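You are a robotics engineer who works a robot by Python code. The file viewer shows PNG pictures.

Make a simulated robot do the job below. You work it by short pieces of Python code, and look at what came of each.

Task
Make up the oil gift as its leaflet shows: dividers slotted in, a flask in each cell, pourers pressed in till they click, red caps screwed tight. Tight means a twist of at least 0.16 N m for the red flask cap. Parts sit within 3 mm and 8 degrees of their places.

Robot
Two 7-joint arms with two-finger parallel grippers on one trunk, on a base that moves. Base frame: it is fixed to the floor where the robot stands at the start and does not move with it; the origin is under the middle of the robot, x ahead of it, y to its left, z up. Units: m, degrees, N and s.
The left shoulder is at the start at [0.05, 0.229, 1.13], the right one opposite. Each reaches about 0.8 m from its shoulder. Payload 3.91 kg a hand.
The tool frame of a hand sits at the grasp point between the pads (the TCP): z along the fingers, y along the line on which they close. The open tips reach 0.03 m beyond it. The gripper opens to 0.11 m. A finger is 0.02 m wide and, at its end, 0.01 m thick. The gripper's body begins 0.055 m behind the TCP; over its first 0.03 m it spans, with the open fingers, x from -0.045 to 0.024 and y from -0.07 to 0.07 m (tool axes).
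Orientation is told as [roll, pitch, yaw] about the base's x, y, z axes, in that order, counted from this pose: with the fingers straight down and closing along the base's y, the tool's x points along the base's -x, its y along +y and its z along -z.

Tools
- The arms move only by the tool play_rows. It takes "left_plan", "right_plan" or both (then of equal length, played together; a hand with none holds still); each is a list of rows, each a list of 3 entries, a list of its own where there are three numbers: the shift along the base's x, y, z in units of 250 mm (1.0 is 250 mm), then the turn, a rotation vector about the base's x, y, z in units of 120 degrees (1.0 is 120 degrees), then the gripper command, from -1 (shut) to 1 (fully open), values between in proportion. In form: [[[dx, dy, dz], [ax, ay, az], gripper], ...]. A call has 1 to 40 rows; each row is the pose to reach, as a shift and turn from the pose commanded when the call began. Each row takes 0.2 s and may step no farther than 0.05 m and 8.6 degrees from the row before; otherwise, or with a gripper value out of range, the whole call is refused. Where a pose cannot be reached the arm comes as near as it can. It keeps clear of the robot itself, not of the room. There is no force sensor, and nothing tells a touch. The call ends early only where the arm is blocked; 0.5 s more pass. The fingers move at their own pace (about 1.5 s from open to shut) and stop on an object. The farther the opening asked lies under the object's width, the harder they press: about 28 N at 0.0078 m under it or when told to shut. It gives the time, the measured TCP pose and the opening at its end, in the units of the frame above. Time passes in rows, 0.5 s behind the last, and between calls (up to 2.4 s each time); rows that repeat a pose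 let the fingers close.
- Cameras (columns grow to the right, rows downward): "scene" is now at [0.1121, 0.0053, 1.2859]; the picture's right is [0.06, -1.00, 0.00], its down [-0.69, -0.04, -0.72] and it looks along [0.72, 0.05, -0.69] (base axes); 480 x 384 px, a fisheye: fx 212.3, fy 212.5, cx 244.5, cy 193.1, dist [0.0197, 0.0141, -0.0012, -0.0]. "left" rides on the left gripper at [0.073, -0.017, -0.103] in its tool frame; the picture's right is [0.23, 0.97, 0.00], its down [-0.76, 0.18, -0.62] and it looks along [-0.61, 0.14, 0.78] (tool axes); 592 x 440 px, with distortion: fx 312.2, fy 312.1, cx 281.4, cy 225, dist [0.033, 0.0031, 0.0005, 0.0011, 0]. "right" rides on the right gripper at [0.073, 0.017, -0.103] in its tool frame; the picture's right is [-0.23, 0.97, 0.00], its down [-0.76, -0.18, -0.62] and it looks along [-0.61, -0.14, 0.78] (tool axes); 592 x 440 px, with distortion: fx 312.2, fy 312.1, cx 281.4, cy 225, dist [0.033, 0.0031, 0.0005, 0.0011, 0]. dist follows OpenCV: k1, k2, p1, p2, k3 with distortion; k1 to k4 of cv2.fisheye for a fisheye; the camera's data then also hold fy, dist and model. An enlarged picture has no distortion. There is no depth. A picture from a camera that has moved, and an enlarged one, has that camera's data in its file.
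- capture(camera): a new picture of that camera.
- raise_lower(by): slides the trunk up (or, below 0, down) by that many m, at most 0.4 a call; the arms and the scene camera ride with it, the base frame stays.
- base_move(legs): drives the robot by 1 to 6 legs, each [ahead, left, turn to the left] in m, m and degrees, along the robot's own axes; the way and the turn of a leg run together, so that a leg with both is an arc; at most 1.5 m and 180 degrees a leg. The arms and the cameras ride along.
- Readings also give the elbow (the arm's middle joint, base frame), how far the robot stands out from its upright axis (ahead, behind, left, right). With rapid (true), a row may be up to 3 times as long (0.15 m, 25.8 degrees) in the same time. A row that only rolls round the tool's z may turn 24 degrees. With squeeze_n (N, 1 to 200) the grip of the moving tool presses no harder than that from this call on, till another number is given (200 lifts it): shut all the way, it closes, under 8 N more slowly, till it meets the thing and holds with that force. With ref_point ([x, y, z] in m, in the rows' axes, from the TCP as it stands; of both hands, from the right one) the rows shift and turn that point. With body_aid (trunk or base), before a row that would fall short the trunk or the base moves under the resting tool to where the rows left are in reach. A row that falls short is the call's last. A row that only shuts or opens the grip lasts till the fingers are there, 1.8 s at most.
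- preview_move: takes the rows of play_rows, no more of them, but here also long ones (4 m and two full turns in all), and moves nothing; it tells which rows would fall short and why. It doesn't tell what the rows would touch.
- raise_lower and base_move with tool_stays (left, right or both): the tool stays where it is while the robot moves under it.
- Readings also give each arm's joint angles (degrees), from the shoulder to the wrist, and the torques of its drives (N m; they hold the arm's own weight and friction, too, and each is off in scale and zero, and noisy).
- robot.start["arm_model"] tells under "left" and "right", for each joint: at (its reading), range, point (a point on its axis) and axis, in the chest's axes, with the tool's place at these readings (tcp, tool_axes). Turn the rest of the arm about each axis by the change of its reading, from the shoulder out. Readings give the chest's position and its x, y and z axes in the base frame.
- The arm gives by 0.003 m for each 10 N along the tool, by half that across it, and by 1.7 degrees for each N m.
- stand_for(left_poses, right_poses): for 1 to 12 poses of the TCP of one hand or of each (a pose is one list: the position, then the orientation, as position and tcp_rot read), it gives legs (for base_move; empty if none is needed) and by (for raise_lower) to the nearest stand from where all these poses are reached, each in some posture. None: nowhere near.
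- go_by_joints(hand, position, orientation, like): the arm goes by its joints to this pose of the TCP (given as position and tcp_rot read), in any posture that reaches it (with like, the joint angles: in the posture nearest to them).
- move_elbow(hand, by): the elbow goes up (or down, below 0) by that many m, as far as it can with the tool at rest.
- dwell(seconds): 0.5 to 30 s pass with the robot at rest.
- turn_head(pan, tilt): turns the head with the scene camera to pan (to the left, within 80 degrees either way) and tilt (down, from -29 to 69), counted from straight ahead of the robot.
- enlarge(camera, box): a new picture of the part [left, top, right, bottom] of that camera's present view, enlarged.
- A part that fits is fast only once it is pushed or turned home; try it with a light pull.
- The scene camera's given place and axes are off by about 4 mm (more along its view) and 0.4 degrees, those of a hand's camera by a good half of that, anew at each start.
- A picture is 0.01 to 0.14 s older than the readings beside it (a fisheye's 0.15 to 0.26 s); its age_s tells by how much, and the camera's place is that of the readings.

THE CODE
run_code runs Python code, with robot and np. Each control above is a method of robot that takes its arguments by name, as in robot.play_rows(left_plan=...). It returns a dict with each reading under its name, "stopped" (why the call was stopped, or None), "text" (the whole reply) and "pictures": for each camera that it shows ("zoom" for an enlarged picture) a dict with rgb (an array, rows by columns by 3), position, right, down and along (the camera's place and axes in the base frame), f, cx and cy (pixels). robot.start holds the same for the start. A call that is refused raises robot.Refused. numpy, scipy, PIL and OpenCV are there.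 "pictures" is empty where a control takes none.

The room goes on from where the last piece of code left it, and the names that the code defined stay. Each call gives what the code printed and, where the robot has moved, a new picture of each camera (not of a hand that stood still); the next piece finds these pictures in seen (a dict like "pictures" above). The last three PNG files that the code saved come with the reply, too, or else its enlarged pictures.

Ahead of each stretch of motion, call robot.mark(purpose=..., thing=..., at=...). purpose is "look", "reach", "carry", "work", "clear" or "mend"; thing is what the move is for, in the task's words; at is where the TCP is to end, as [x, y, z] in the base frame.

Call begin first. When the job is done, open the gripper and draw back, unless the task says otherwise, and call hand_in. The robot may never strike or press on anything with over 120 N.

Request:
begin()

```text
The code runs in /workdir/runs/start0.
time: 0.0
left_position: [0.37, 0.2759, 1.0414]
left_tcp_rot: [0.0, 0.0, -0.1]
left_opening: 0.1097
left_joint angles: [75.0, 61.8, -51.6, 120.2, 96.7, -115.2, 57.6]
left_joint torques: [8.21, 1.38, 4.5, 0.03, 0.09, -0.07, -0.08]
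left_elbow: [0.2092, 0.4947, 1.1007]
right_position: [0.3446, -0.073, 1.0561]
right_tcp_rot: [0.0, 0.0, 0.1]
right_opening: 0.11
right_joint angles: [85.3, 24.9, -61.9, 116.9, -81.6, 115.2, -87.2]
right_joint torques: [11.94, -0.57, 5.27, -0.73, 0.02, 0.1, -0.14]
right_elbow: [0.3385, -0.3461, 1.1142]
trunk travel left (down, up): [-0.35, 0.153]
robot x, y, heading: [0.0005, 0.0024, 0.0]
stands out: [0.417, 0.295, 0.566, 0.41]
chest position: [-0.0012, -0.0004, 1.1298]
chest axes: [[1.0, 0.0, 0.0], [0.0, 1.0, 0.0], [0.0, 0.0, 1.0]]
head pan, tilt: [3.7, 44.0]
at 0 s; pictures: scene, right, left
```

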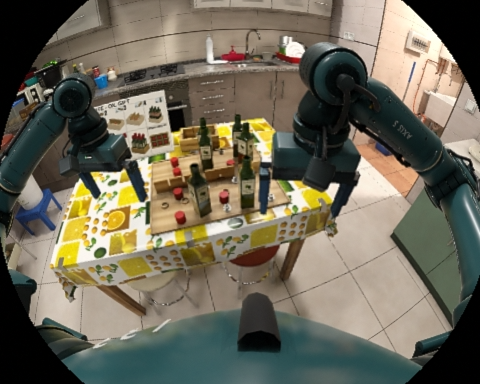

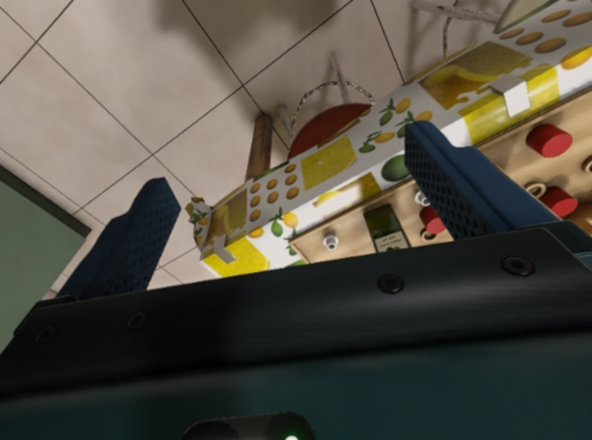

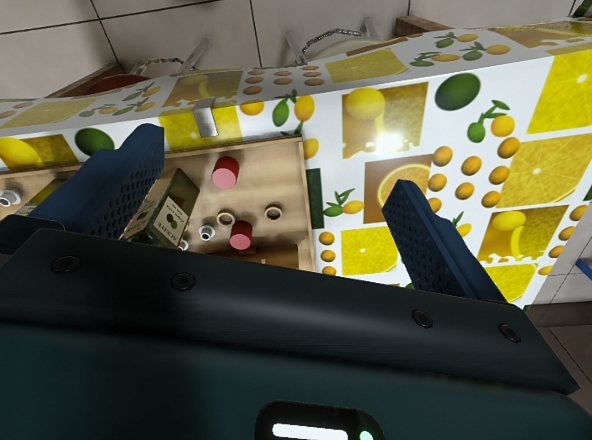

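```python
import numpy as np, cv2
from PIL import Image
print(robot.start.keys())
print(robot.start['arm_model'])
for k,v in robot.start['pictures'].items():
    print(k,{a:b for a,b in v.items() if a!='rgb'})
r=robot.enlarge(camera='scene',box=[90,85,180,165]); Image.fromarray(r['pictures']['zoom']['rgb']).save('a.png')
print(r['text'])
r=robot.enlarge(camera='scene',box=[140,110,300,240]); Image.fromarray(r['pictures']['zoom']['rgb']).save('b.png')
```

```text
dict_keys(['stopped', 'text', 'time', 'left_position', 'left_tcp_rot', 'left_opening', 'left_joint angles', 'left_joint torques', 'left_elbow', 'right_position', 'right_tcp_rot', 'right_opening', 'right_joint angles', 'right_joint torques', 'right_elbow', 'trunk travel left (down, up)', 'robot x, y, heading', 'stands out', 'chest position', 'chest axes', 'head pan, tilt', 'pictures', 'arm_model'])
{'left': {'at': [75.0, 61.78, -51.63, 120.23, 96.75, -115.17, 57.59], 'range': [[-66.0, 170.0], [-23.0, 147.0], [-147.0, 147.0], [2.0, 144.0], [-164.0, 164.0], [-115.0, 115.0], [-172.0, 172.0]], 'point': [[0.05, 0.1646, 0.0], [0.05, 0.229, 0.0], [0.0925, 0.3109, -0.0114], [0.2081, 0.4947, -0.0295], [0.271, 0.4329, 0.0134], [0.37, 0.2771, 0.1002], [0.37, 0.2771, 0.0452]], 'axis': [[0.0, -1.0, 0.0], [0.2588, 0.0, 0.9659], [-0.4567, -0.8811, 0.1224], [0.3255, -0.2935, -0.8988], [-0.4854, 0.7639, -0.4252], [-0.8441, -0.5362, 0.0002], [0.0002, 0.0001, 1.0]], 'slides': [False, False, False, False, False, False, False], 'tcp': [0.3699, 0.277, -0.0898], 'tool_axes': [[-1.0, -0.0003, 0.0002], [-0.0003, 1.0, -0.0001], [-0.0002, -0.0001, -1.0]]}, 'right': {'at': [85.25, 24.93, -61.89, 116.95, -81.61, 115.16, -87.17], 'range': [[-66.0, 170.0], [-23.0, 147.0], [-147.0, 147.0], [2.0, 144.0], [-164.0, 164.0], [-115.0, 115.0], [-172.0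, 172.0]], 'point': [[0.05, -0.1646, 0.0], [0.05, -0.229, 0.0], [0.134, -0.2682, -0.007], [0.3383, -0.3437, -0.0145], [0.3539, -0.2572, 0.029], [0.3448, -0.0727, 0.1157], [0.3448, -0.0727, 0.0607]], 'axis': [[0.0, -1.0, 0.0], [-0.0828, 0.0, -0.9966], [0.9037, -0.4216, -0.075], [-0.125, -0.4273, 0.8954], [-0.0444, 0.904, 0.4252], [-0.9988, -0.0492, 0.0001], [-0.0001, 0.0, -1.0]], 'slides': [False, False, False, False, False, False, False], 'tcp': [0.3448, -0.0727, -0.0743], 'tool_axes': [[-1.0, 0.0002, 0.0001], [0.0002, 1.0, 0.0], [-0.0001, 0.0, -1.0]]}}
scene {'position': array([0.1121, 0.0053, 1.2859]), 'right': array([ 0.0639, -0.998 ,  0.    ]), 'down': array([-0.6936, -0.0444, -0.719 ]), 'along': array([ 0.7175,  0.0459, -0.695 ]), 'f': 212.3, 'cx': 244.5, 'cy': 193.1, 'fy': 212.5, 'dist': array([ 0.0197,  0.0141, -0.0012, -0.    ]), 'model': 'fisheye', 'age_s': 0.249}
right {'position': array([ 0.272 , -0.0558,  1.1596]), 'right': array([ 0.2269,  0.9739, -0.0015]), 'down': array([ 0.7626, -0.1766,  0.6223]), 'along': array([ 0.6058, -0.1424, -0.7827]), 'f': 312.2, 'cx': 281.4, 'cy': 225.0, 'fy': 312.1, 'dist': array([0.033 , 0.0031, 0.0005, 0.0011, 0.    ]), 'model': 'radial', 'age_s': 0.027}
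left {'position': array([0.2984, 0.2604, 1.144 ]), 'right': array([-2.257e-01,  9.742e-01,  1.000e-04]), 'down': array([0.7628, 0.1766, 0.622 ]), 'along': array([ 0.606 ,  0.1404, -0.783 ]), 'f': 312.2, 'cx': 281.4, 'cy': 225.0, 'fy': 312.1, 'dist': array([0.033 , 0.0031, 0.0005, 0.0011, 0.    ]), 'model': 'radial', 'age_s': 0.042}
3.46 times; it has an f, cx and cy of its own
at 0 s; pictures: a.png, b.png
```

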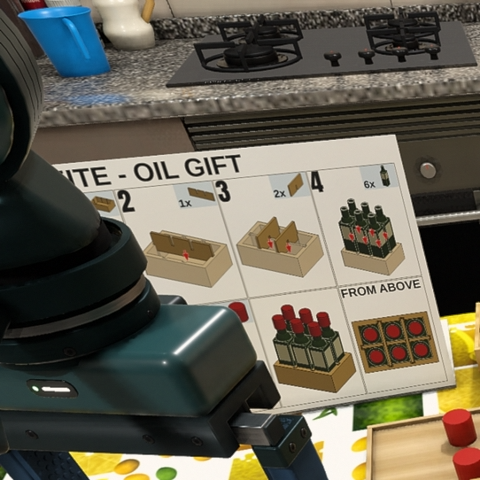

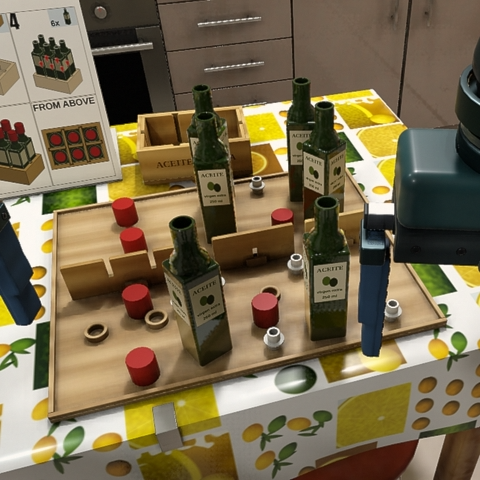

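```python
def Z(cam,box,name,up=2):
    r=robot.enlarge(camera=cam,box=box); p=r['pictures']['zoom']
    im=Image.fromarray(p['rgb']); 
    if up!=1: im=im.resize((int(im.width*up),int(im.height*up)),Image.LANCZOS)
    im.save(name); print(r['text'].split('\n')[0], p['rgb'].shape)
    return p
z1=Z('scene',[110,100,180,160],'a.png')
z2=Z('scene',[145,150,225,230],'b.png')
z3=Z('scene',[205,145,295,225],'c.png')
print({a:b for a,b in z3.items() if a!='rgb'})
```

```text
4.88 times; it has an f, cx and cy of its own (480, 480, 3)
5.41 times; it has an f, cx and cy of its own (480, 480, 3)
5.17 times; it has an f, cx and cy of its own (480, 480, 3)
{'position': array([0.1121, 0.0053, 1.2859]), 'right': array([ 0.0639, -0.998 ,  0.    ]), 'down': array([-0.6936, -0.0444, -0.719 ]), 'along': array([ 0.7175,  0.0459, -0.695 ]), 'f': 1098.0, 'cx': 209.4, 'cy': 284.1, 'age_s': 0.249}
at 0 s; pictures: a.png, b.png, c.png
```

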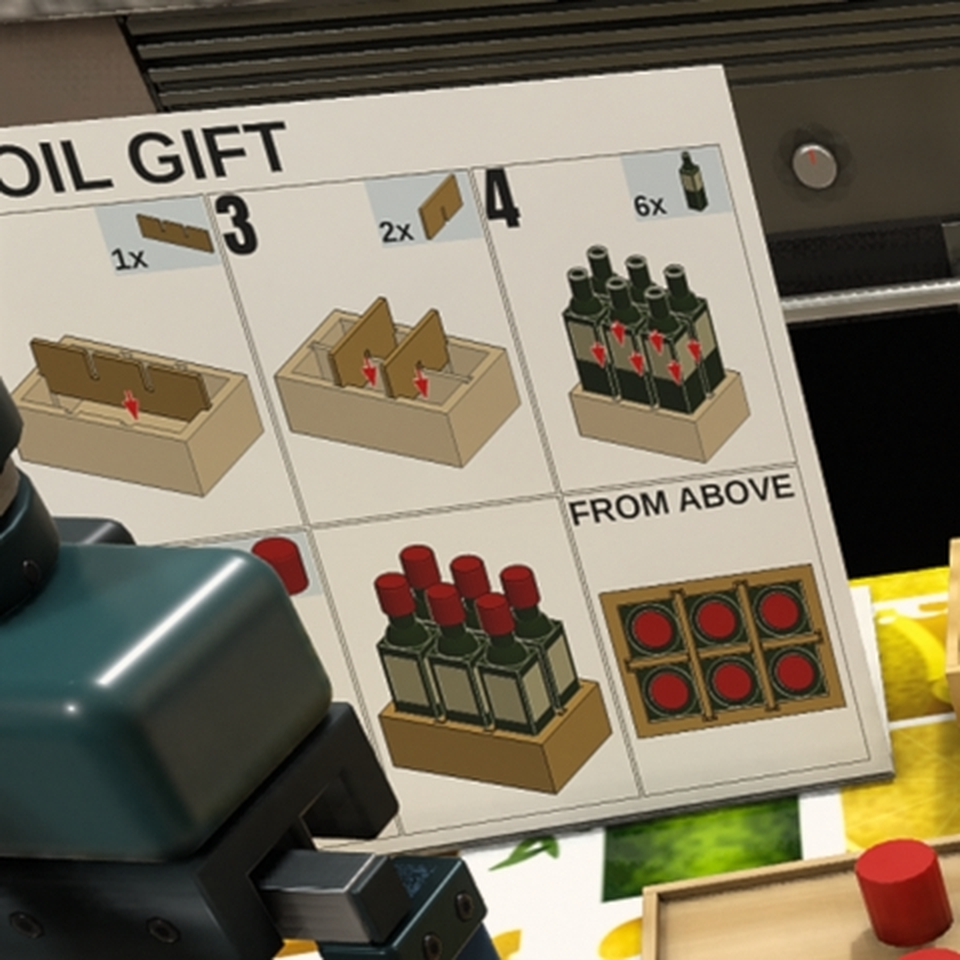

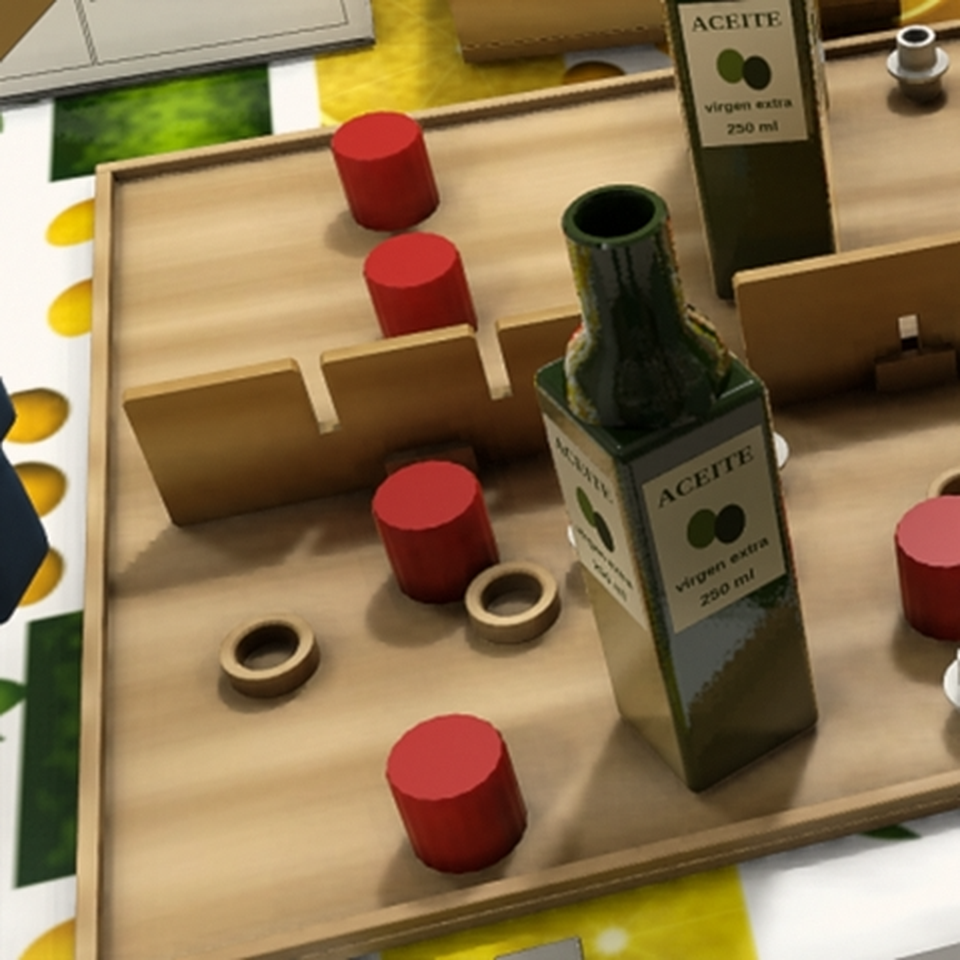

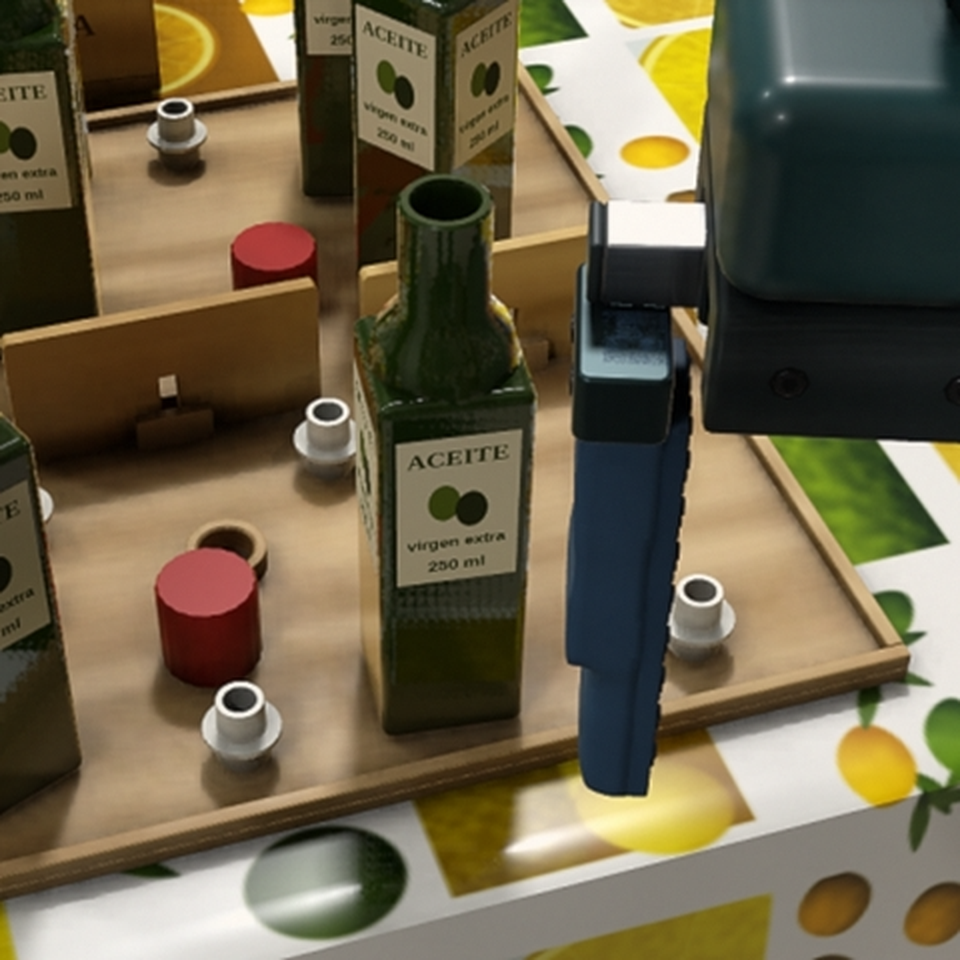

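```python
z4=Z('scene',[175,110,265,180],'a.png')
z5=Z('left',[110,130,330,290],'b.png',up=2)
z6=Z('right',[290,80,592,290],'c.png',up=2)
```

```text
4.93 times; it has an f, cx and cy of its own (480, 480, 3)
2.71 times; it has an f, cx and cy of its own (444, 592, 3)
2.03 times; it has an f, cx and cy of its own (444, 592, 3)
at 0 s; pictures: a.png, b.png, c.png
```

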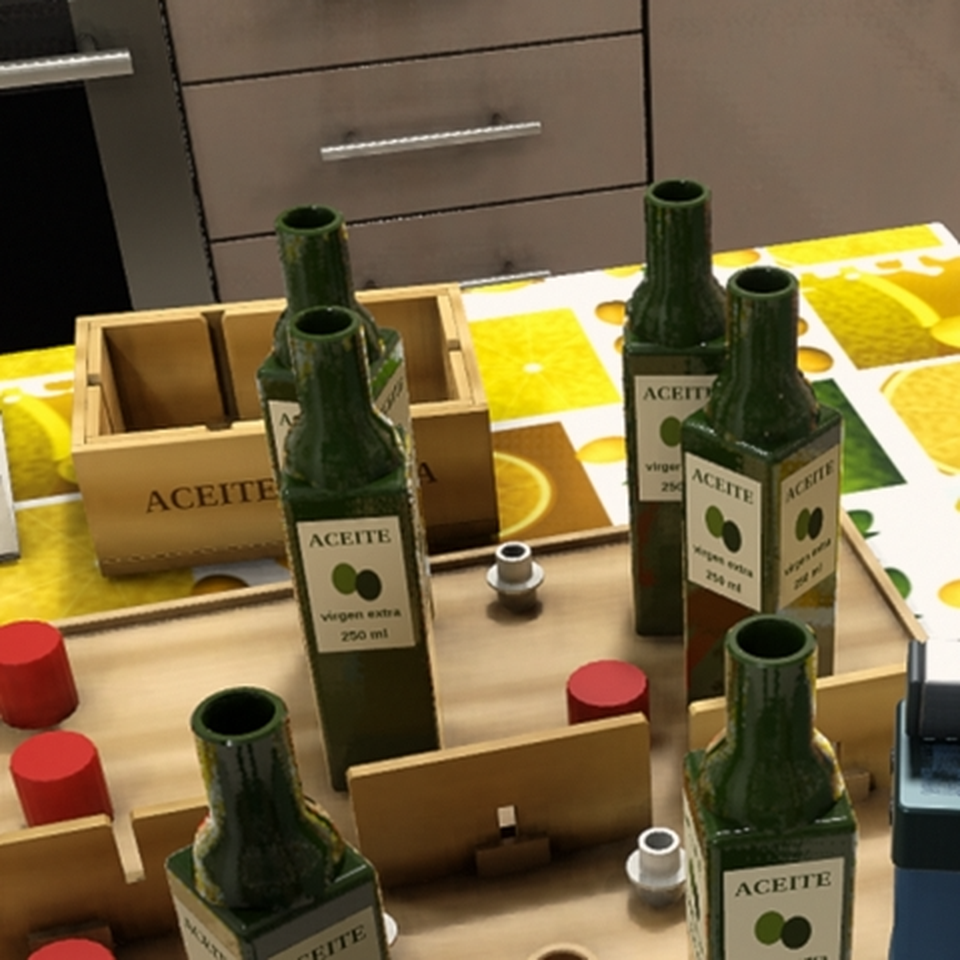

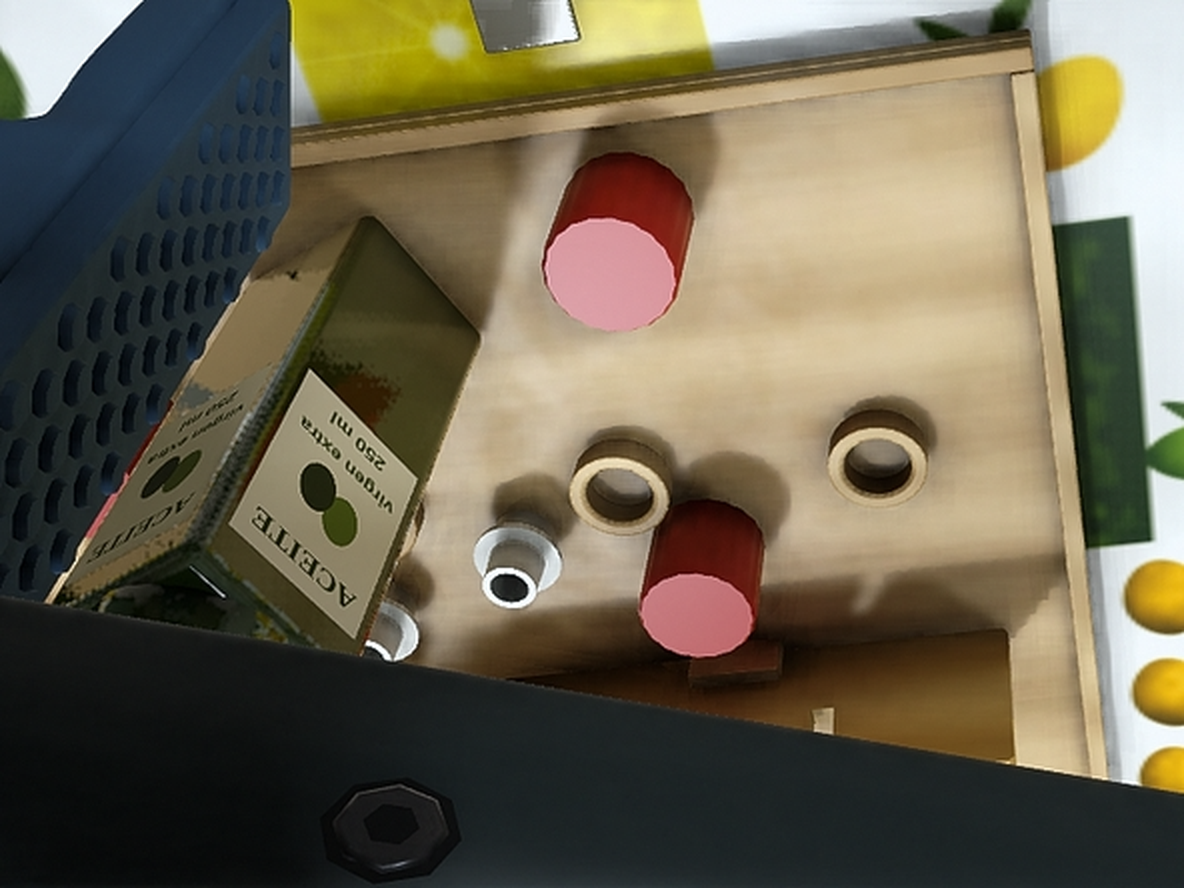

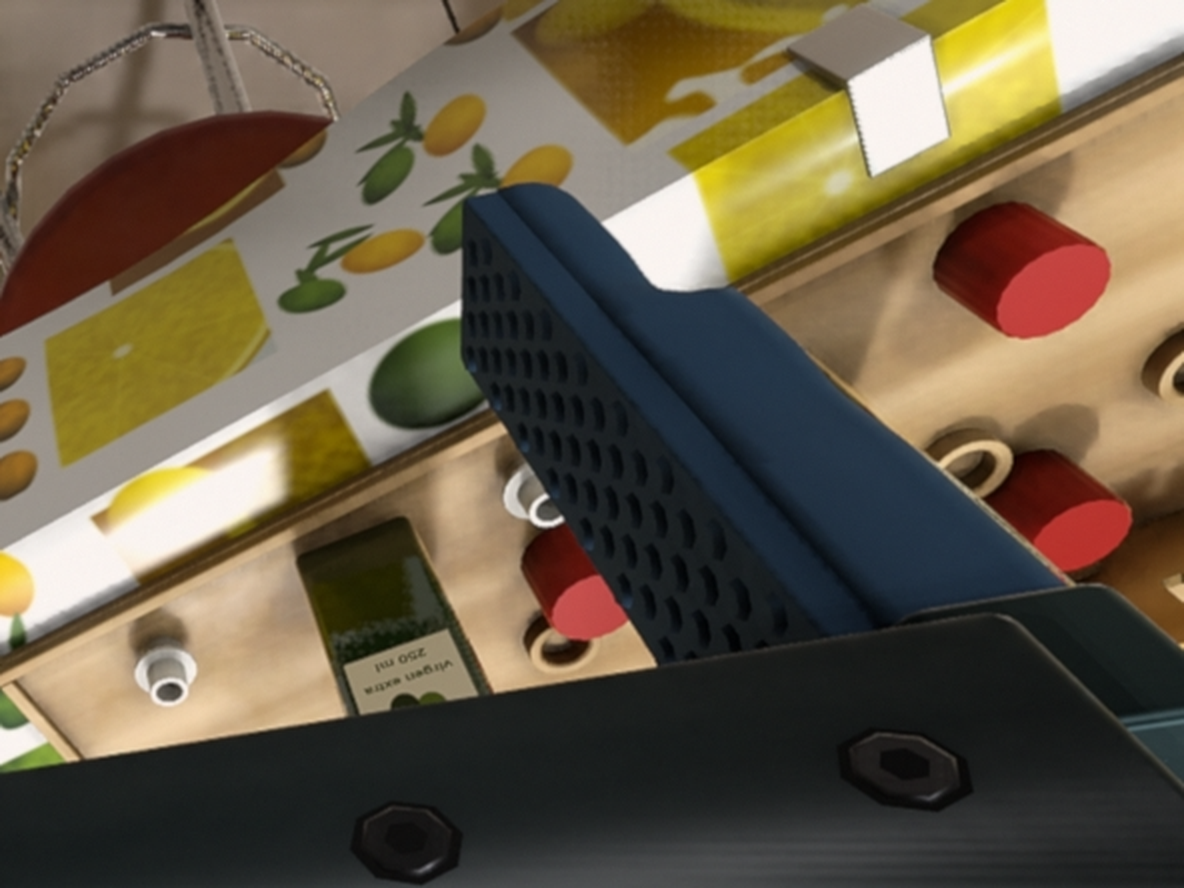

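```python
def ray(p,u,v,up=2):
    u=(u+0.5)/up-0.5; v=(v+0.5)/up-0.5
    if 'dist' in p and p.get('model')=='fisheye':
        K=np.array([[p['f'],0,p['cx']],[0,p['fy'],p['cy']],[0,0,1]])
        x,y=cv2.fisheye.undistortPoints(np.array([[[u,v]]],float),K,np.array(p['dist'],float))[0,0]
    elif 'dist' in p:
        K=np.array([[p['f'],0,p['cx']],[0,p['fy'],p['cy']],[0,0,1]])
        x,y=cv2.undistortPoints(np.array([[[u,v]]],float),K,np.array(p['dist'],float))[0,0]
    else:
        x=(u-p['cx'])/p['f']; y=(v-p['cy'])/p['f']
    d=x*np.array(p['right'])+y*np.array(p['down'])+np.array(p['along'])
    return np.array(p['position'],float), d/np.linalg.norm(d)
def tri(*rays):
    A=np.zeros((3,3));b=np.zeros(3)
    for o,d in rays:
        M=np.eye(3)-np.outer(d,d);A+=M;b+=M@o
    X=np.linalg.solve(A,b)
    res=[np.linalg.norm((np.eye(3)-np.outer(d,d))@(X-o))*1000 for o,d in rays]
    return X.round(4),np.round(res,1)
def onz(p,u,v,z,up=2):
    o,d=ray(p,u,v,up); return o+d*(z-o[2])/d[2]
def proj(p,X,up=2):
    X=np.array(X,float)-np.array(p['position'])
    c=np.array([X@np.array(p['right']),X@np.array(p['down']),X@np.array(p['along'])])
    if 'dist' in p:
        K=np.array([[p['f'],0,p['cx']],[0,p['fy'],p['cy']],[0,0,1]])
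        if p.get('model')=='fisheye':
            uv=cv2.fisheye.projectPoints(c.reshape(1,1,3),np.zeros(3),np.zeros(3),K,np.array(p['dist'],float))[0][0,0]
        else:
            uv=cv2.projectPoints(c.reshape(1,1,3),np.zeros(3),np.zeros(3),K,np.array(p['dist'],float))[0][0,0]
    else:
        uv=np.array([p['cx']+p['f']*c[0]/c[2],p['cy']+p['f']*c[1]/c[2]])
    return (uv+0.5)*up-0.5
np.set_printoptions(suppress=True,precision=4,linewidth=160)
print('capA top',tri(ray(z2,448,757),ray(z5,609,274),ray(z6,1054,290)))
print('capB top',tri(ray(z2,428,495),ray(z5,697,615),ray(z6,1081,534)))
print('ring1',tri(ray(z2,269,649),ray(z5,877,466)))
print('ring2',tri(ray(z2,512,595),ray(z5,619,495)))
print('pourer right',tri(ray(z3,701,589),ray(z6,170,691)))
print('pourer mid',tri(ray(z3,239,697),ray(z6,547,512)))
print('divider bottom left',tri(ray(z2,176,524),ray(z5,1008,630)))
print('bottle corner',tri(ray(z2,696,790),ray(z5,368,216)))
print('clip',tri(ray(z5,580,39),ray(z6,948,137)))
print('tray corner',tri(ray(z3,908,655),ray(z6,-5,665)))
```

```text
capA top (array([0.5133, 0.2339, 0.7909]), array([0.4, 0.6, 1. ]))
capB top (array([0.6162, 0.2701, 0.7915]), array([1. , 0.1, 1.1]))
ring1 (array([0.5706, 0.3111, 0.7691]), array([0.4, 0.4]))
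ring2 (array([0.5971, 0.243 , 0.7694]), array([0.1, 0.1]))
pourer right (array([ 0.6248, -0.0541,  0.7844]), array([1.1, 1.1]))
pourer mid (array([0.5766, 0.0916, 0.7749]), array([1., 1.]))
divider bottom left (array([0.6257, 0.3629, 0.7648]), array([0.3, 0.3]))
bottle corner (array([0.5281, 0.1709, 0.7633]), array([0.3, 0.3]))
clip (array([0.4742, 0.2168, 0.7513]), array([0.6, 0.6]))
tray corner (array([ 0.5766, -0.1142,  0.8071]), array([2.3, 2.3]))
at 0 s; pictures: none, as the robot has not moved
```

```python
ZT=0.762
def P(n,p,u,v,z): 
    X=onz(p,u,v,z); print(n,X); return X
a=P('b1 c',z2,696,790,ZT);b=P('b1 r',z2,817,718,ZT);c=P('b1 l',z2,620,716,ZT)
print(np.linalg.norm(a-b),np.linalg.norm(a-c),(b+c)/2, np.degrees(np.arctan2(*(b-a)[1::-1])))
def hgt(p,u,v,xy):
    o,d=ray(p,u,v); t=((xy-o[:2])@d[:2])/(d[:2]@d[:2]); return o+t*d
print('top b1',hgt(z2,616,213,((b+c)/2)[:2]))
print('shoulder b1',hgt(z2,626,454,a[:2]))
a=P('b2 l',z3,388,734,ZT);b=P('b2 r',z3,520,715,ZT); print(np.linalg.norm(a-b),np.degrees(np.arctan2(*(b-a)[1::-1])))
t=(b-a)/np.linalg.norm(b-a); n=np.array([-t[1],t[0],0]); c2=(a+b)/2+n*0.0235;print(c2,hgt(z3,446,199,c2[:2]))
for n,(u,v) in dict(FL=(110,576),FR=(499,540)).items(): P('box bottom '+n,z4,u,v,0.752)
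for n,(u,v) in dict(FL=(72,449),FR=(491,406),BL=(77,318),BR=(461,283)).items():
    for z in (0.81,0.82,0.83): P('box top '+n,z4,u,v,z)
P('long div L',z2,176,524,ZT)
P('tray BL',z2,98,166,0.768);P('tray FR',z3,908,648,0.768);P('tray BR',z3,519,63,0.768)
```

```text
b1 c [0.5295 0.1713 0.762 ]
b1 r [0.5593 0.1408 0.762 ]
b1 l [0.5563 0.2002 0.762 ]
0.04261750007040395 0.03943301560620554 [0.5578 0.1705 0.762 ] -45.64197579998116
top b1 [0.558  0.17   0.9491]
shoulder b1 [0.5301 0.1699 0.8947]
b2 l [0.5767 0.045  0.762 ]
b2 r [0.5876 0.0033 0.762 ]
0.04308509667896627 -75.4398155984676
[0.6049 0.0301 0.762 ] [0.6049 0.0296 0.9472]
box bottom FL [0.9195 0.3513 0.752 ]
box bottom FR [0.9615 0.1768 0.752 ]
box top FL [0.9317 0.3596 0.81  ]
box top FL [0.9145 0.3522 0.82  ]
box top FL [0.8973 0.3447 0.83  ]
box top FR [0.9822 0.1788 0.81  ]
box top FR [0.9639 0.1752 0.82  ]
box top FR [0.9457 0.1715 0.83  ]
box top BL [1.0558 0.3944 0.81  ]
box top BL [1.036  0.3862 0.82  ]
box top BL [1.0162 0.378  0.83  ]
box top BR [1.1055 0.2128 0.81  ]
box top BR [1.0846 0.2084 0.82  ]
box top BR [1.0637 0.2041 0.83  ]
long div L [0.629  0.3649 0.762 ]
tray BL [0.8149 0.4651 0.768 ]
tray FR [ 0.6197 -0.1224  0.768 ]
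tray BR [0.9731 0.0159 0.768 ]
at 0 s; pictures: none, as the robot has not moved
```

```python
s0=robot.start['pictures']['scene']
Image.fromarray(s0['rgb']).resize((1440,1152),Image.LANCZOS).save('a.png')
z7=Z('scene',[60,200,340,330],'b.png')
print('far right corner',onz(z4,940,223,0.752))
print('far edge',onz(z4,0,353,0.752))
for nm,ps in dict(far=[[1.03,0.29,0.95,0,0,0]],both=[[1.03,0.29,0.95,0,0,0],[0.52,0.23,0.78,0,0,0],[0.62,-0.05,0.78,0,0,0]]).items():
    for h in ('left_poses','right_poses'):
        try:
            r=robot.stand_for(**{h:ps}); print(nm,h,r['text'])
        except Exception as e: print(nm,h,e)
```

```text
1.17 times; it has an f, cx and cy of its own (480, 480, 3)
far right corner [ 1.3224 -0.0317  0.752 ]
far edge [1.1285 0.4711 0.752 ]
far left_poses legs: [[1.2, -0.375, 0.0]]
by: 0.0
far right_poses legs: [[1.2, 1.05, 0.0], [0.0, 0.0, -15.0]]
by: 0.0
both left_poses legs: None
by: None
both right_poses legs: None
by: None
at 0 s; pictures: scene, a.png, b.png
```

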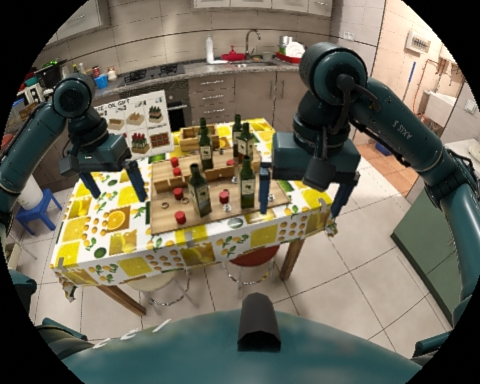

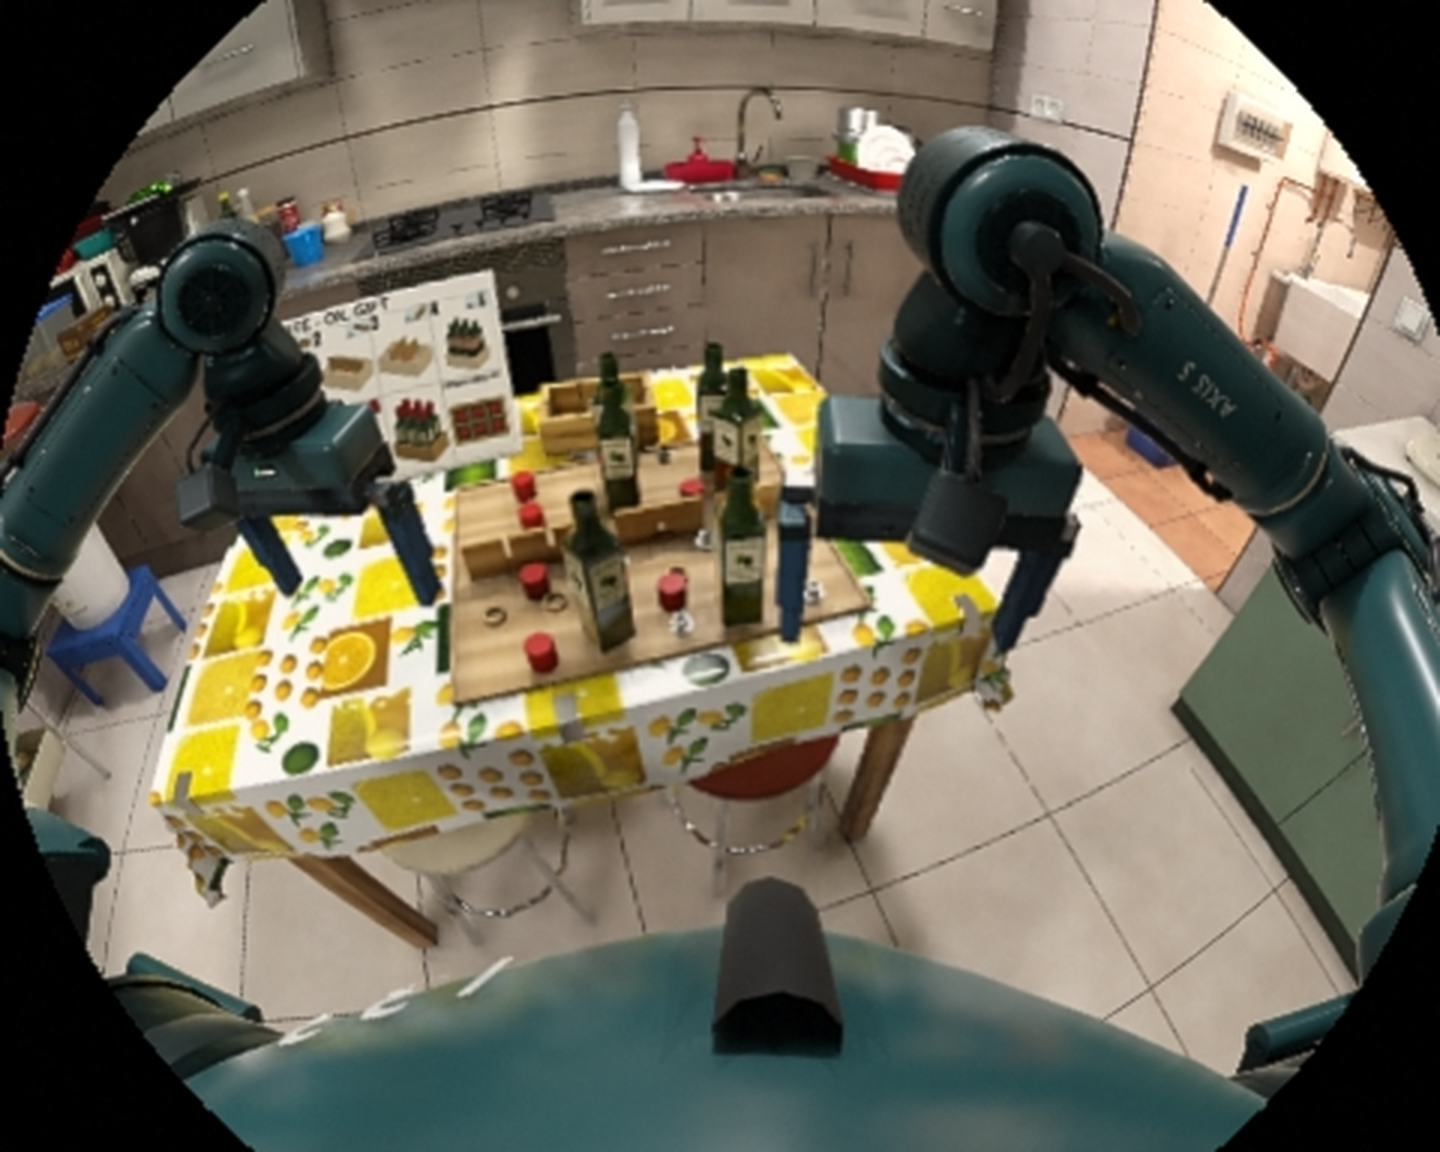

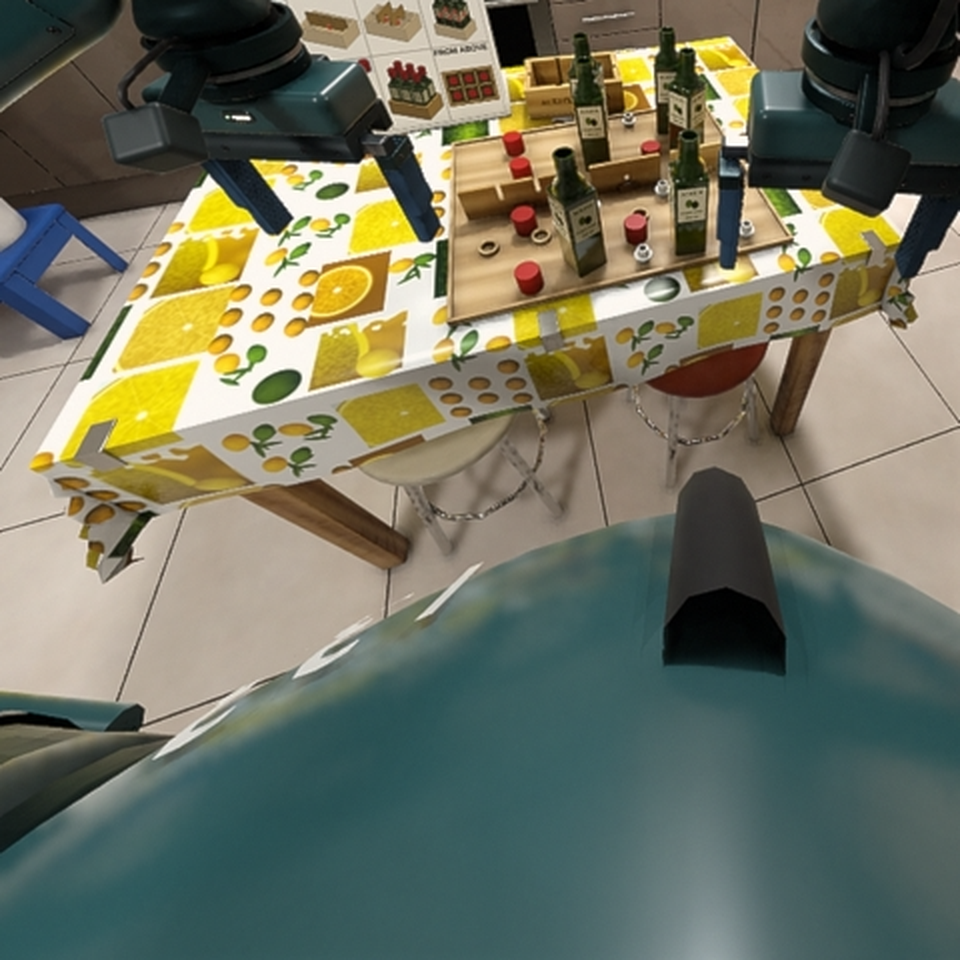

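```python
def S(n,u,v,z): 
    X=onz(s0,u,v,z,up=3); print(n,X); return X
FLc=P('table FL',z7,30,467,0.752)
FRc=S('table FR',1000,615,0.752)
BRc=S('table BR',793,354,0.752)
P('front edge',z7,550,333,0.752);P('front edge',z7,880,245,0.752)
P('left edge',z7,205,178,0.752)
P('leg FL',z7,400,567,0);P('leg FR',z7,785,434,0)
P('stoolW leg',z7,448,553,0);P('stoolW leg',z7,560,515,0);P('stoolR leg',z7,672,487,0);P('stoolR leg',z7,756,442,0)
P('stoolW seat',z7,430,483,0.45);P('stoolR seat',z7,710,397,0.45)
S('green cab corner',1172,708,0);S('green cab',1355,980,0)
S('counter top front',570,232,0.9);S('counter top front',895,205,0.9);S('counter top front',300,295,0.9)
S('counter toe',160,578,0)
S('door left',1070,438,0);S('door right',1215,620,0)
S('blue stool',190,630,0);S('blue stool',160,690,0);S('blue stool',100,703,0)
P('leaflet BR',z1,892,778,0.752)
P('leaflet B',z1,420,850,0.752)
```

```text
table FL [0.2565 0.6834 0.752 ]
table FR [ 0.6237 -0.2826  0.752 ]
table BR [ 1.334  -0.0363  0.752 ]
front edge [0.4471 0.1943 0.752 ]
front edge [ 0.6262 -0.2514  0.752 ]
left edge [0.7105 0.8566 0.752 ]
leg FL [0.3189 0.6329 0.    ]
leg FR [ 0.6596 -0.2218  0.    ]
stoolW leg [0.3505 0.5397 0.    ]
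stoolW leg [0.4396 0.3118 0.    ]
stoolR leg [0.5155 0.0587 0.    ]
stoolR leg [ 0.6345 -0.1464  0.    ]
stoolW seat [0.3559 0.4184 0.45  ]
stoolR seat [ 0.525  -0.0153  0.45  ]
green cab corner [ 1.0085 -1.1549  0.    ]
green cab [ 0.1722 -1.4674  0.    ]
counter top front [1.8433 0.5652 0.9   ]
counter top front [ 2.3362 -0.3876  0.9   ]
counter top front [1.5267 1.2556 0.9   ]
counter toe [1.3084 2.343  0.    ]
door left [ 2.4233 -1.3129  0.    ]
door right [ 1.3534 -1.4976  0.    ]
blue stool [1.0763 1.9354 0.    ]
blue stool [0.8214 1.8845 0.    ]
blue stool [0.7197 2.1579 0.    ]
leaflet BR [0.9305 0.3982 0.752 ]
leaflet B [0.8586 0.5921 0.752 ]
at 0 s; pictures: none, as the robot has not moved
```

```python
TH=np.radians(20.3)
U=np.array([np.cos(TH),np.sin(TH),0]);W=np.array([-np.sin(TH),np.cos(TH),0])
def uw(X): X=np.array(X,float); return np.array([X[:2]@U[:2],X[:2]@W[:2]]).round(4)
def xy(u,w,z=0): return u*U+w*W+np.array([0,0,z])
def stand(ps,h='left_poses'):
    r=robot.stand_for(**{h:[list(map(float,p)) for p in ps]})
    legs=r.get('legs')
    if legs is None: print('  none'); return
    x=np.zeros(3);a=0
    for l in legs:
        x+=np.array([np.cos(a)*l[0]-np.sin(a)*l[1],np.sin(a)*l[0]+np.cos(a)*l[1],0]); a+=np.radians(l[2])
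    print('  ',legs,r['by'],'uw',uw(x),'rel head',round(np.degrees(a-TH),1))
for u in (0.6,0.7,0.8,0.9,0.95,1.0,1.03,1.06):
    for w in (-0.09,-0.03):
      for h in ('left_poses','right_poses'):
        print(u,w,h,end=''); stand([[*xy(u,w,0.95),0,0,20]],h)
```

```text
0.6 -0.09 left_poses   [[0.075, 0.0, 0.0]] 0.0 uw [ 0.0703 -0.026 ] rel head -20.3
0.6 -0.09 right_poses   [[0.15, 0.075, 0.0]] 0.0 uw [0.1667 0.0183] rel head -20.3
0.6 -0.03 left_poses   [[0.075, 0.0, 0.0]] 0.0 uw [ 0.0703 -0.026 ] rel head -20.3
0.6 -0.03 right_poses   [[0.075, 0.225, 0.0]] 0.0 uw [0.1484 0.185 ] rel head -20.3
0.7 -0.09 left_poses   [[0.15, -0.075, 0.0]] 0.0 uw [ 0.1147 -0.1224] rel head -20.3
0.7 -0.09 right_poses   [[0.15, 0.15, 0.0], [0.0, 0.0, 15.0]] 0.0 uw [0.1927 0.0886] rel head -5.3
0.7 -0.03 left_poses   [[0.15, 0.0, 0.0]] 0.0 uw [ 0.1407 -0.052 ] rel head -20.3
0.7 -0.03 right_poses   [[0.15, 0.15, 0.0], [0.0, 0.0, 15.0]] 0.0 uw [0.1927 0.0886] rel head -5.3
0.8 -0.09 left_poses   [[0.15, 0.0, 0.0], [0.0, 0.0, -30.0]] 0.0 uw [ 0.1407 -0.052 ] rel head -50.3
0.8 -0.09 right_poses   [[0.15, 0.0, 0.0], [0.0, 0.0, 60.0]] 0.0 uw [ 0.1407 -0.052 ] rel head 39.7
0.8 -0.03 left_poses   [[0.15, 0.0, 0.0], [0.0, 0.0, -30.0]] 0.0 uw [ 0.1407 -0.052 ] rel head -50.3
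0.8 -0.03 right_poses   [[0.15, 0.075, 0.0], [0.0, 0.0, 60.0]] 0.0 uw [0.1667 0.0183] rel head 39.7
0.9 -0.09 left_poses   [[0.15, 0.15, 0.0], [0.0, 0.0, -60.0]] 0.0 uw [0.1927 0.0886] rel head -80.3
0.9 -0.09 right_poses   [[0.15, 0.15, 0.0], [0.0, 0.0, 90.0]] 0.0 uw [0.1927 0.0886] rel head 69.7
0.9 -0.03 left_poses   [[0.15, 0.15, 0.0], [0.0, 0.0, -60.0]] 0.0 uw [0.1927 0.0886] rel head -80.3
0.9 -0.03 right_poses   [[0.15, 0.15, 0.0], [0.0, 0.0, 90.0]] 0.0 uw [0.1927 0.0886] rel head 69.7
0.95 -0.09 left_poses   [[0.975, -0.45, 0.0]] 0.0 uw [ 0.7583 -0.7603] rel head -20.3
0.95 -0.09 right_poses   [[0.15, 0.15, 0.0], [0.0, 0.0, 90.0]] 0.0 uw [0.1927 0.0886] rel head 69.7
0.95 -0.03 left_poses   [[0.15, 0.15, 0.0], [0.0, 0.0, -60.0]] 0.0 uw [0.1927 0.0886] rel head -80.3
0.95 -0.03 right_poses   [[0.15, 0.15, 0.0], [0.0, 0.0, 90.0]] 0.0 uw [0.1927 0.0886] rel head 69.7
1.0 -0.09 left_poses   [[0.975, -0.45, 0.0]] 0.0 uw [ 0.7583 -0.7603] rel head -20.3
1.0 -0.09 right_poses  none
1.0 -0.03 left_poses   [[1.125, -0.375, 0.0], [0.0, 0.0, 15.0]] 0.0 uw [ 0.925 -0.742] rel head -5.3
1.0 -0.03 right_poses   [[1.2, 1.05, 0.0], [0.0, 0.0, -30.0]] 0.0 uw [1.4897 0.5685] rel head -50.3
1.03 -0.09 left_poses   [[0.975, -0.45, 0.0]] 0.0 uw [ 0.7583 -0.7603] rel head -20.3
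1.03 -0.09 right_poses   [[1.2, 1.05, 0.0], [0.0, 0.0, -15.0]] 0.0 uw [1.4897 0.5685] rel head -35.3
1.03 -0.03 left_poses   [[1.125, -0.375, 0.0], [0.0, 0.0, 15.0]] 0.0 uw [ 0.925 -0.742] rel head -5.3
1.03 -0.03 right_poses   [[1.2, 1.05, 0.0], [0.0, 0.0, -30.0]] 0.0 uw [1.4897 0.5685] rel head -50.3
1.06 -0.09 left_poses   [[0.975, -0.45, 0.0]] 0.0 uw [ 0.7583 -0.7603] rel head -20.3
1.06 -0.09 right_poses   [[1.2, 1.05, 0.0], [0.0, 0.0, -15.0]] 0.0 uw [1.4897 0.5685] rel head -35.3
1.06 -0.03 left_poses   [[1.125, -0.375, 0.0], [0.0, 0.0, 15.0]] 0.0 uw [ 0.925 -0.742] rel head -5.3
1.06 -0.03 right_poses   [[1.2, 1.05, 0.0], [0.0, 0.0, -15.0]] 0.0 uw [1.4897 0.5685] rel head -35.3
at 0 s; pictures: scene
```

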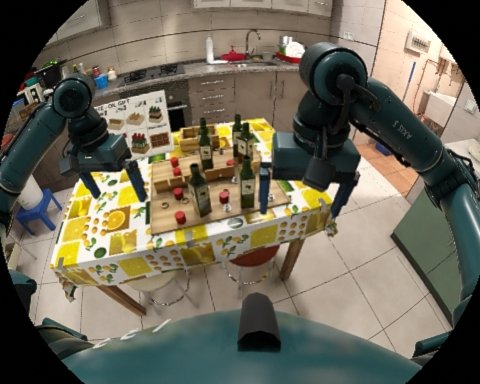

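```python
caps=dict(A=onz(z2,448,757,.791),B=onz(z2,428,495,.791),C=onz(z2,411,259,.791),D=onz(z2,379,136,.791),E=onz(z3,206,582,.791),F=onz(z3,274,246,.791))
pours=dict(a=onz(z3,701,589,.786),b=onz(z3,239,697,.786),c=onz(z3,328,411,.786),d=onz(z3,176,107,.786),e=onz(z5,509,587,.786),f=onz(z5,374,662,.786))
bots={1:onz(z2,616,213,.948),2:onz(z3,446,199,.948),3:onz(z4,326,322,.948),4:onz(z4,310,218,.948),5:onz(z4,678,192,.948),6:onz(z4,762,281,.948)}
for d in (caps,pours,bots):
    for k,v in d.items(): print(k,v,uw(v))
print('long top-left',hgt(z2,125,400,np.array([0.629,0.365])))
for n,(p,u,v) in dict(LL=(z2,125,397),Ls1=(z2,310,356),Ls2=(z2,484,322),S1L=(z4,348,769),S1R=(z4,645,714),S2L=(z4,690,706),S2x=(z4,905,672)).items():
    X=onz(p,u,v,0.818);print(n,X,uw(X))
for n,(u,v) in dict(FL=(72,449),FR=(491,406),BL=(77,318),BR=(461,283)).items(): print(n,uw(onz(z4,u,v,0.82)))
box=[[*xy(1.06,-0.035,0.95),0,0,20],[*xy(1.0,-0.15,1.03),0,0,20]]
print('box only');stand(box);stand(box,'right_poses')
for k,v in caps.items():
    print(k,end='');stand(box+[[*v,0,0,20]])
```

```text
A [0.5137 0.2339 0.791 ] [0.5629 0.0411]
B [0.6182 0.2711 0.791 ] [0.6738 0.0398]
C [0.7362 0.3127 0.791 ] [0.799  0.0379]
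D [0.8092 0.3473 0.791 ] [0.8794 0.045 ]
E [0.6125 0.1062 0.791 ] [ 0.6113 -0.1129]
F [0.7967 0.1048 0.791 ] [ 0.7835 -0.1781]
a [ 0.6246 -0.0535  0.786 ] [ 0.5672 -0.2669]
b [0.5677 0.0903 0.786 ] [ 0.5638 -0.1123]
c [0.7062 0.0757 0.786 ] [ 0.6886 -0.174 ]
d [0.8992 0.1577 0.786 ] [ 0.898 -0.164]
e [0.6228 0.2177 0.786 ] [ 0.6597 -0.0119]
f [0.6604 0.1819 0.786 ] [ 0.6825 -0.0585]
1 [0.5595 0.1705 0.948 ] [ 0.5839 -0.0342]
2 [0.6037 0.0296 0.948 ] [ 0.5765 -0.1817]
3 [0.7847 0.1945 0.948 ] [ 0.8035 -0.0898]
4 [0.8673 0.218  0.948 ] [ 0.8891 -0.0965]
5 [0.8993 0.0821 0.948 ] [ 0.8719 -0.235 ]
6 [0.8259 0.0455 0.948 ] [ 0.7903 -0.2439]
long top-left [0.6292 0.3647 0.8156]
LL [0.628  0.3634 0.818 ] [0.7151 0.123 ]
Ls1 [0.651  0.3128 0.818 ] [0.7191 0.0675]
Ls2 [0.6712 0.2626 0.818 ] [0.7206 0.0134]
S1L [0.7011 0.1872 0.818 ] [ 0.7225 -0.0676]
S1R [0.7409 0.0835 0.818 ] [ 0.7239 -0.1787]
S2L [0.747  0.0672 0.818 ] [ 0.7239 -0.1961]
S2x [ 0.7738 -0.0129  0.818 ] [ 0.7213 -0.2806]
FL [0.9799 0.013 ]
FR [ 0.9648 -0.1702]
BL [1.1056 0.0028]
BR [ 1.0895 -0.1808]
box only
   [[1.125, -0.375, 0.0], [0.0, 0.0, 15.0]] 0.0 uw [ 0.925 -0.742] rel head -5.3
  none
A  none
B  none
C   [[0.975, -0.45, 0.0], [0.0, 0.0, 15.0]] -0.1 uw [ 0.7583 -0.7603] rel head -5.3
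D   [[1.125, -0.375, 0.0], [0.0, 0.0, 15.0]] -0.1 uw [ 0.925 -0.742] rel head -5.3
E   [[0.975, -0.45, 0.0], [0.0, 0.0, 15.0]] 0.0 uw [ 0.7583 -0.7603] rel head -5.3
F   [[1.125, -0.375, 0.0], [0.0, 0.0, 15.0]] 0.0 uw [ 0.925 -0.742] rel head -5.3
at 0 s; pictures: scene
```

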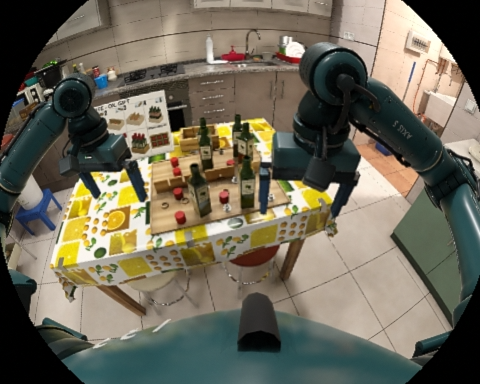

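```python
from scipy.spatial.transform import Rotation as Rot
def probe(x,y,hd):
    a=np.radians(hd);F=np.array([np.cos(a),np.sin(a),0]);L=np.array([-np.sin(a),np.cos(a),0])
    c=np.array([x,y,0])
    ps={}
    for h,s in (('left_poses',1),('right_poses',-1)):
        sh=c+0.05*F+s*0.229*L
        l=[]
        for b in (-10,50,110):
            bb=np.radians(b)
            p=sh+0.575*(np.cos(bb)*F+s*np.sin(bb)*L); l.append([p[0],p[1],1.03,0,0,hd+s*b])
        ps[h]=[[float(v) for v in q] for q in l]
    r=robot.stand_for(**ps)
    print((x,y,hd),'uw',uw(c),'->',r.get('legs'),r.get('by'))
for x,y in ((0.975,-0.45),(1.05,-0.45),(1.05,-0.375),(1.125,-0.375),(0.975,-0.375)):
    for hd in (15,30,45,60,75,105):
        probe(x,y,hd)
```

```text
(0.975, -0.45, 15) uw [ 0.7583 -0.7603] -> [[0.975, -0.45, 0.0], [0.0, 0.0, 15.0]] 0.1
(0.975, -0.45, 30) uw [ 0.7583 -0.7603] -> [[0.975, -0.45, 0.0], [0.0, 0.0, 30.0]] 0.1
(0.975, -0.45, 45) uw [ 0.7583 -0.7603] -> None None
(0.975, -0.45, 60) uw [ 0.7583 -0.7603] -> None None
(0.975, -0.45, 75) uw [ 0.7583 -0.7603] -> None None
(0.975, -0.45, 105) uw [ 0.7583 -0.7603] -> None None
(1.05, -0.45, 15) uw [ 0.8287 -0.7863] -> [[1.05, -0.45, 0.0], [0.0, 0.0, 15.0]] 0.1
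(1.05, -0.45, 30) uw [ 0.8287 -0.7863] -> [[1.05, -0.45, 0.0], [0.0, 0.0, 30.0]] 0.1
(1.05, -0.45, 45) uw [ 0.8287 -0.7863] -> None None
(1.05, -0.45, 60) uw [ 0.8287 -0.7863] -> None None
(1.05, -0.45, 75) uw [ 0.8287 -0.7863] -> None None
(1.05, -0.45, 105) uw [ 0.8287 -0.7863] -> None None
(1.05, -0.375, 15) uw [ 0.8547 -0.716 ] -> None None
(1.05, -0.375, 30) uw [ 0.8547 -0.716 ] -> None None
(1.05, -0.375, 45) uw [ 0.8547 -0.716 ] -> None None
(1.05, -0.375, 60) uw [ 0.8547 -0.716 ] -> None None
(1.05, -0.375, 75) uw [ 0.8547 -0.716 ] -> None None
(1.05, -0.375, 105) uw [ 0.8547 -0.716 ] -> None None
(1.125, -0.375, 15) uw [ 0.925 -0.742] -> [[1.125, -0.375, 0.0], [0.0, 0.0, 15.0]] 0.1
(1.125, -0.375, 30) uw [ 0.925 -0.742] -> None None
(1.125, -0.375, 45) uw [ 0.925 -0.742] -> None None
(1.125, -0.375, 60) uw [ 0.925 -0.742] -> None None
(1.125, -0.375, 75) uw [ 0.925 -0.742] -> None None
(1.125, -0.375, 105) uw [ 0.925 -0.742] -> None None
(0.975, -0.375, 15) uw [ 0.7843 -0.69  ] -> None None
(0.975, -0.375, 30) uw [ 0.7843 -0.69  ] -> None None
(0.975, -0.375, 45) uw [ 0.7843 -0.69  ] -> None None
(0.975, -0.375, 60) uw [ 0.7843 -0.69  ] -> None None
(0.975, -0.375, 75) uw [ 0.7843 -0.69  ] -> None None
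(0.975, -0.375, 105) uw [ 0.7843 -0.69  ] -> None None
at 0 s; pictures: scene
```

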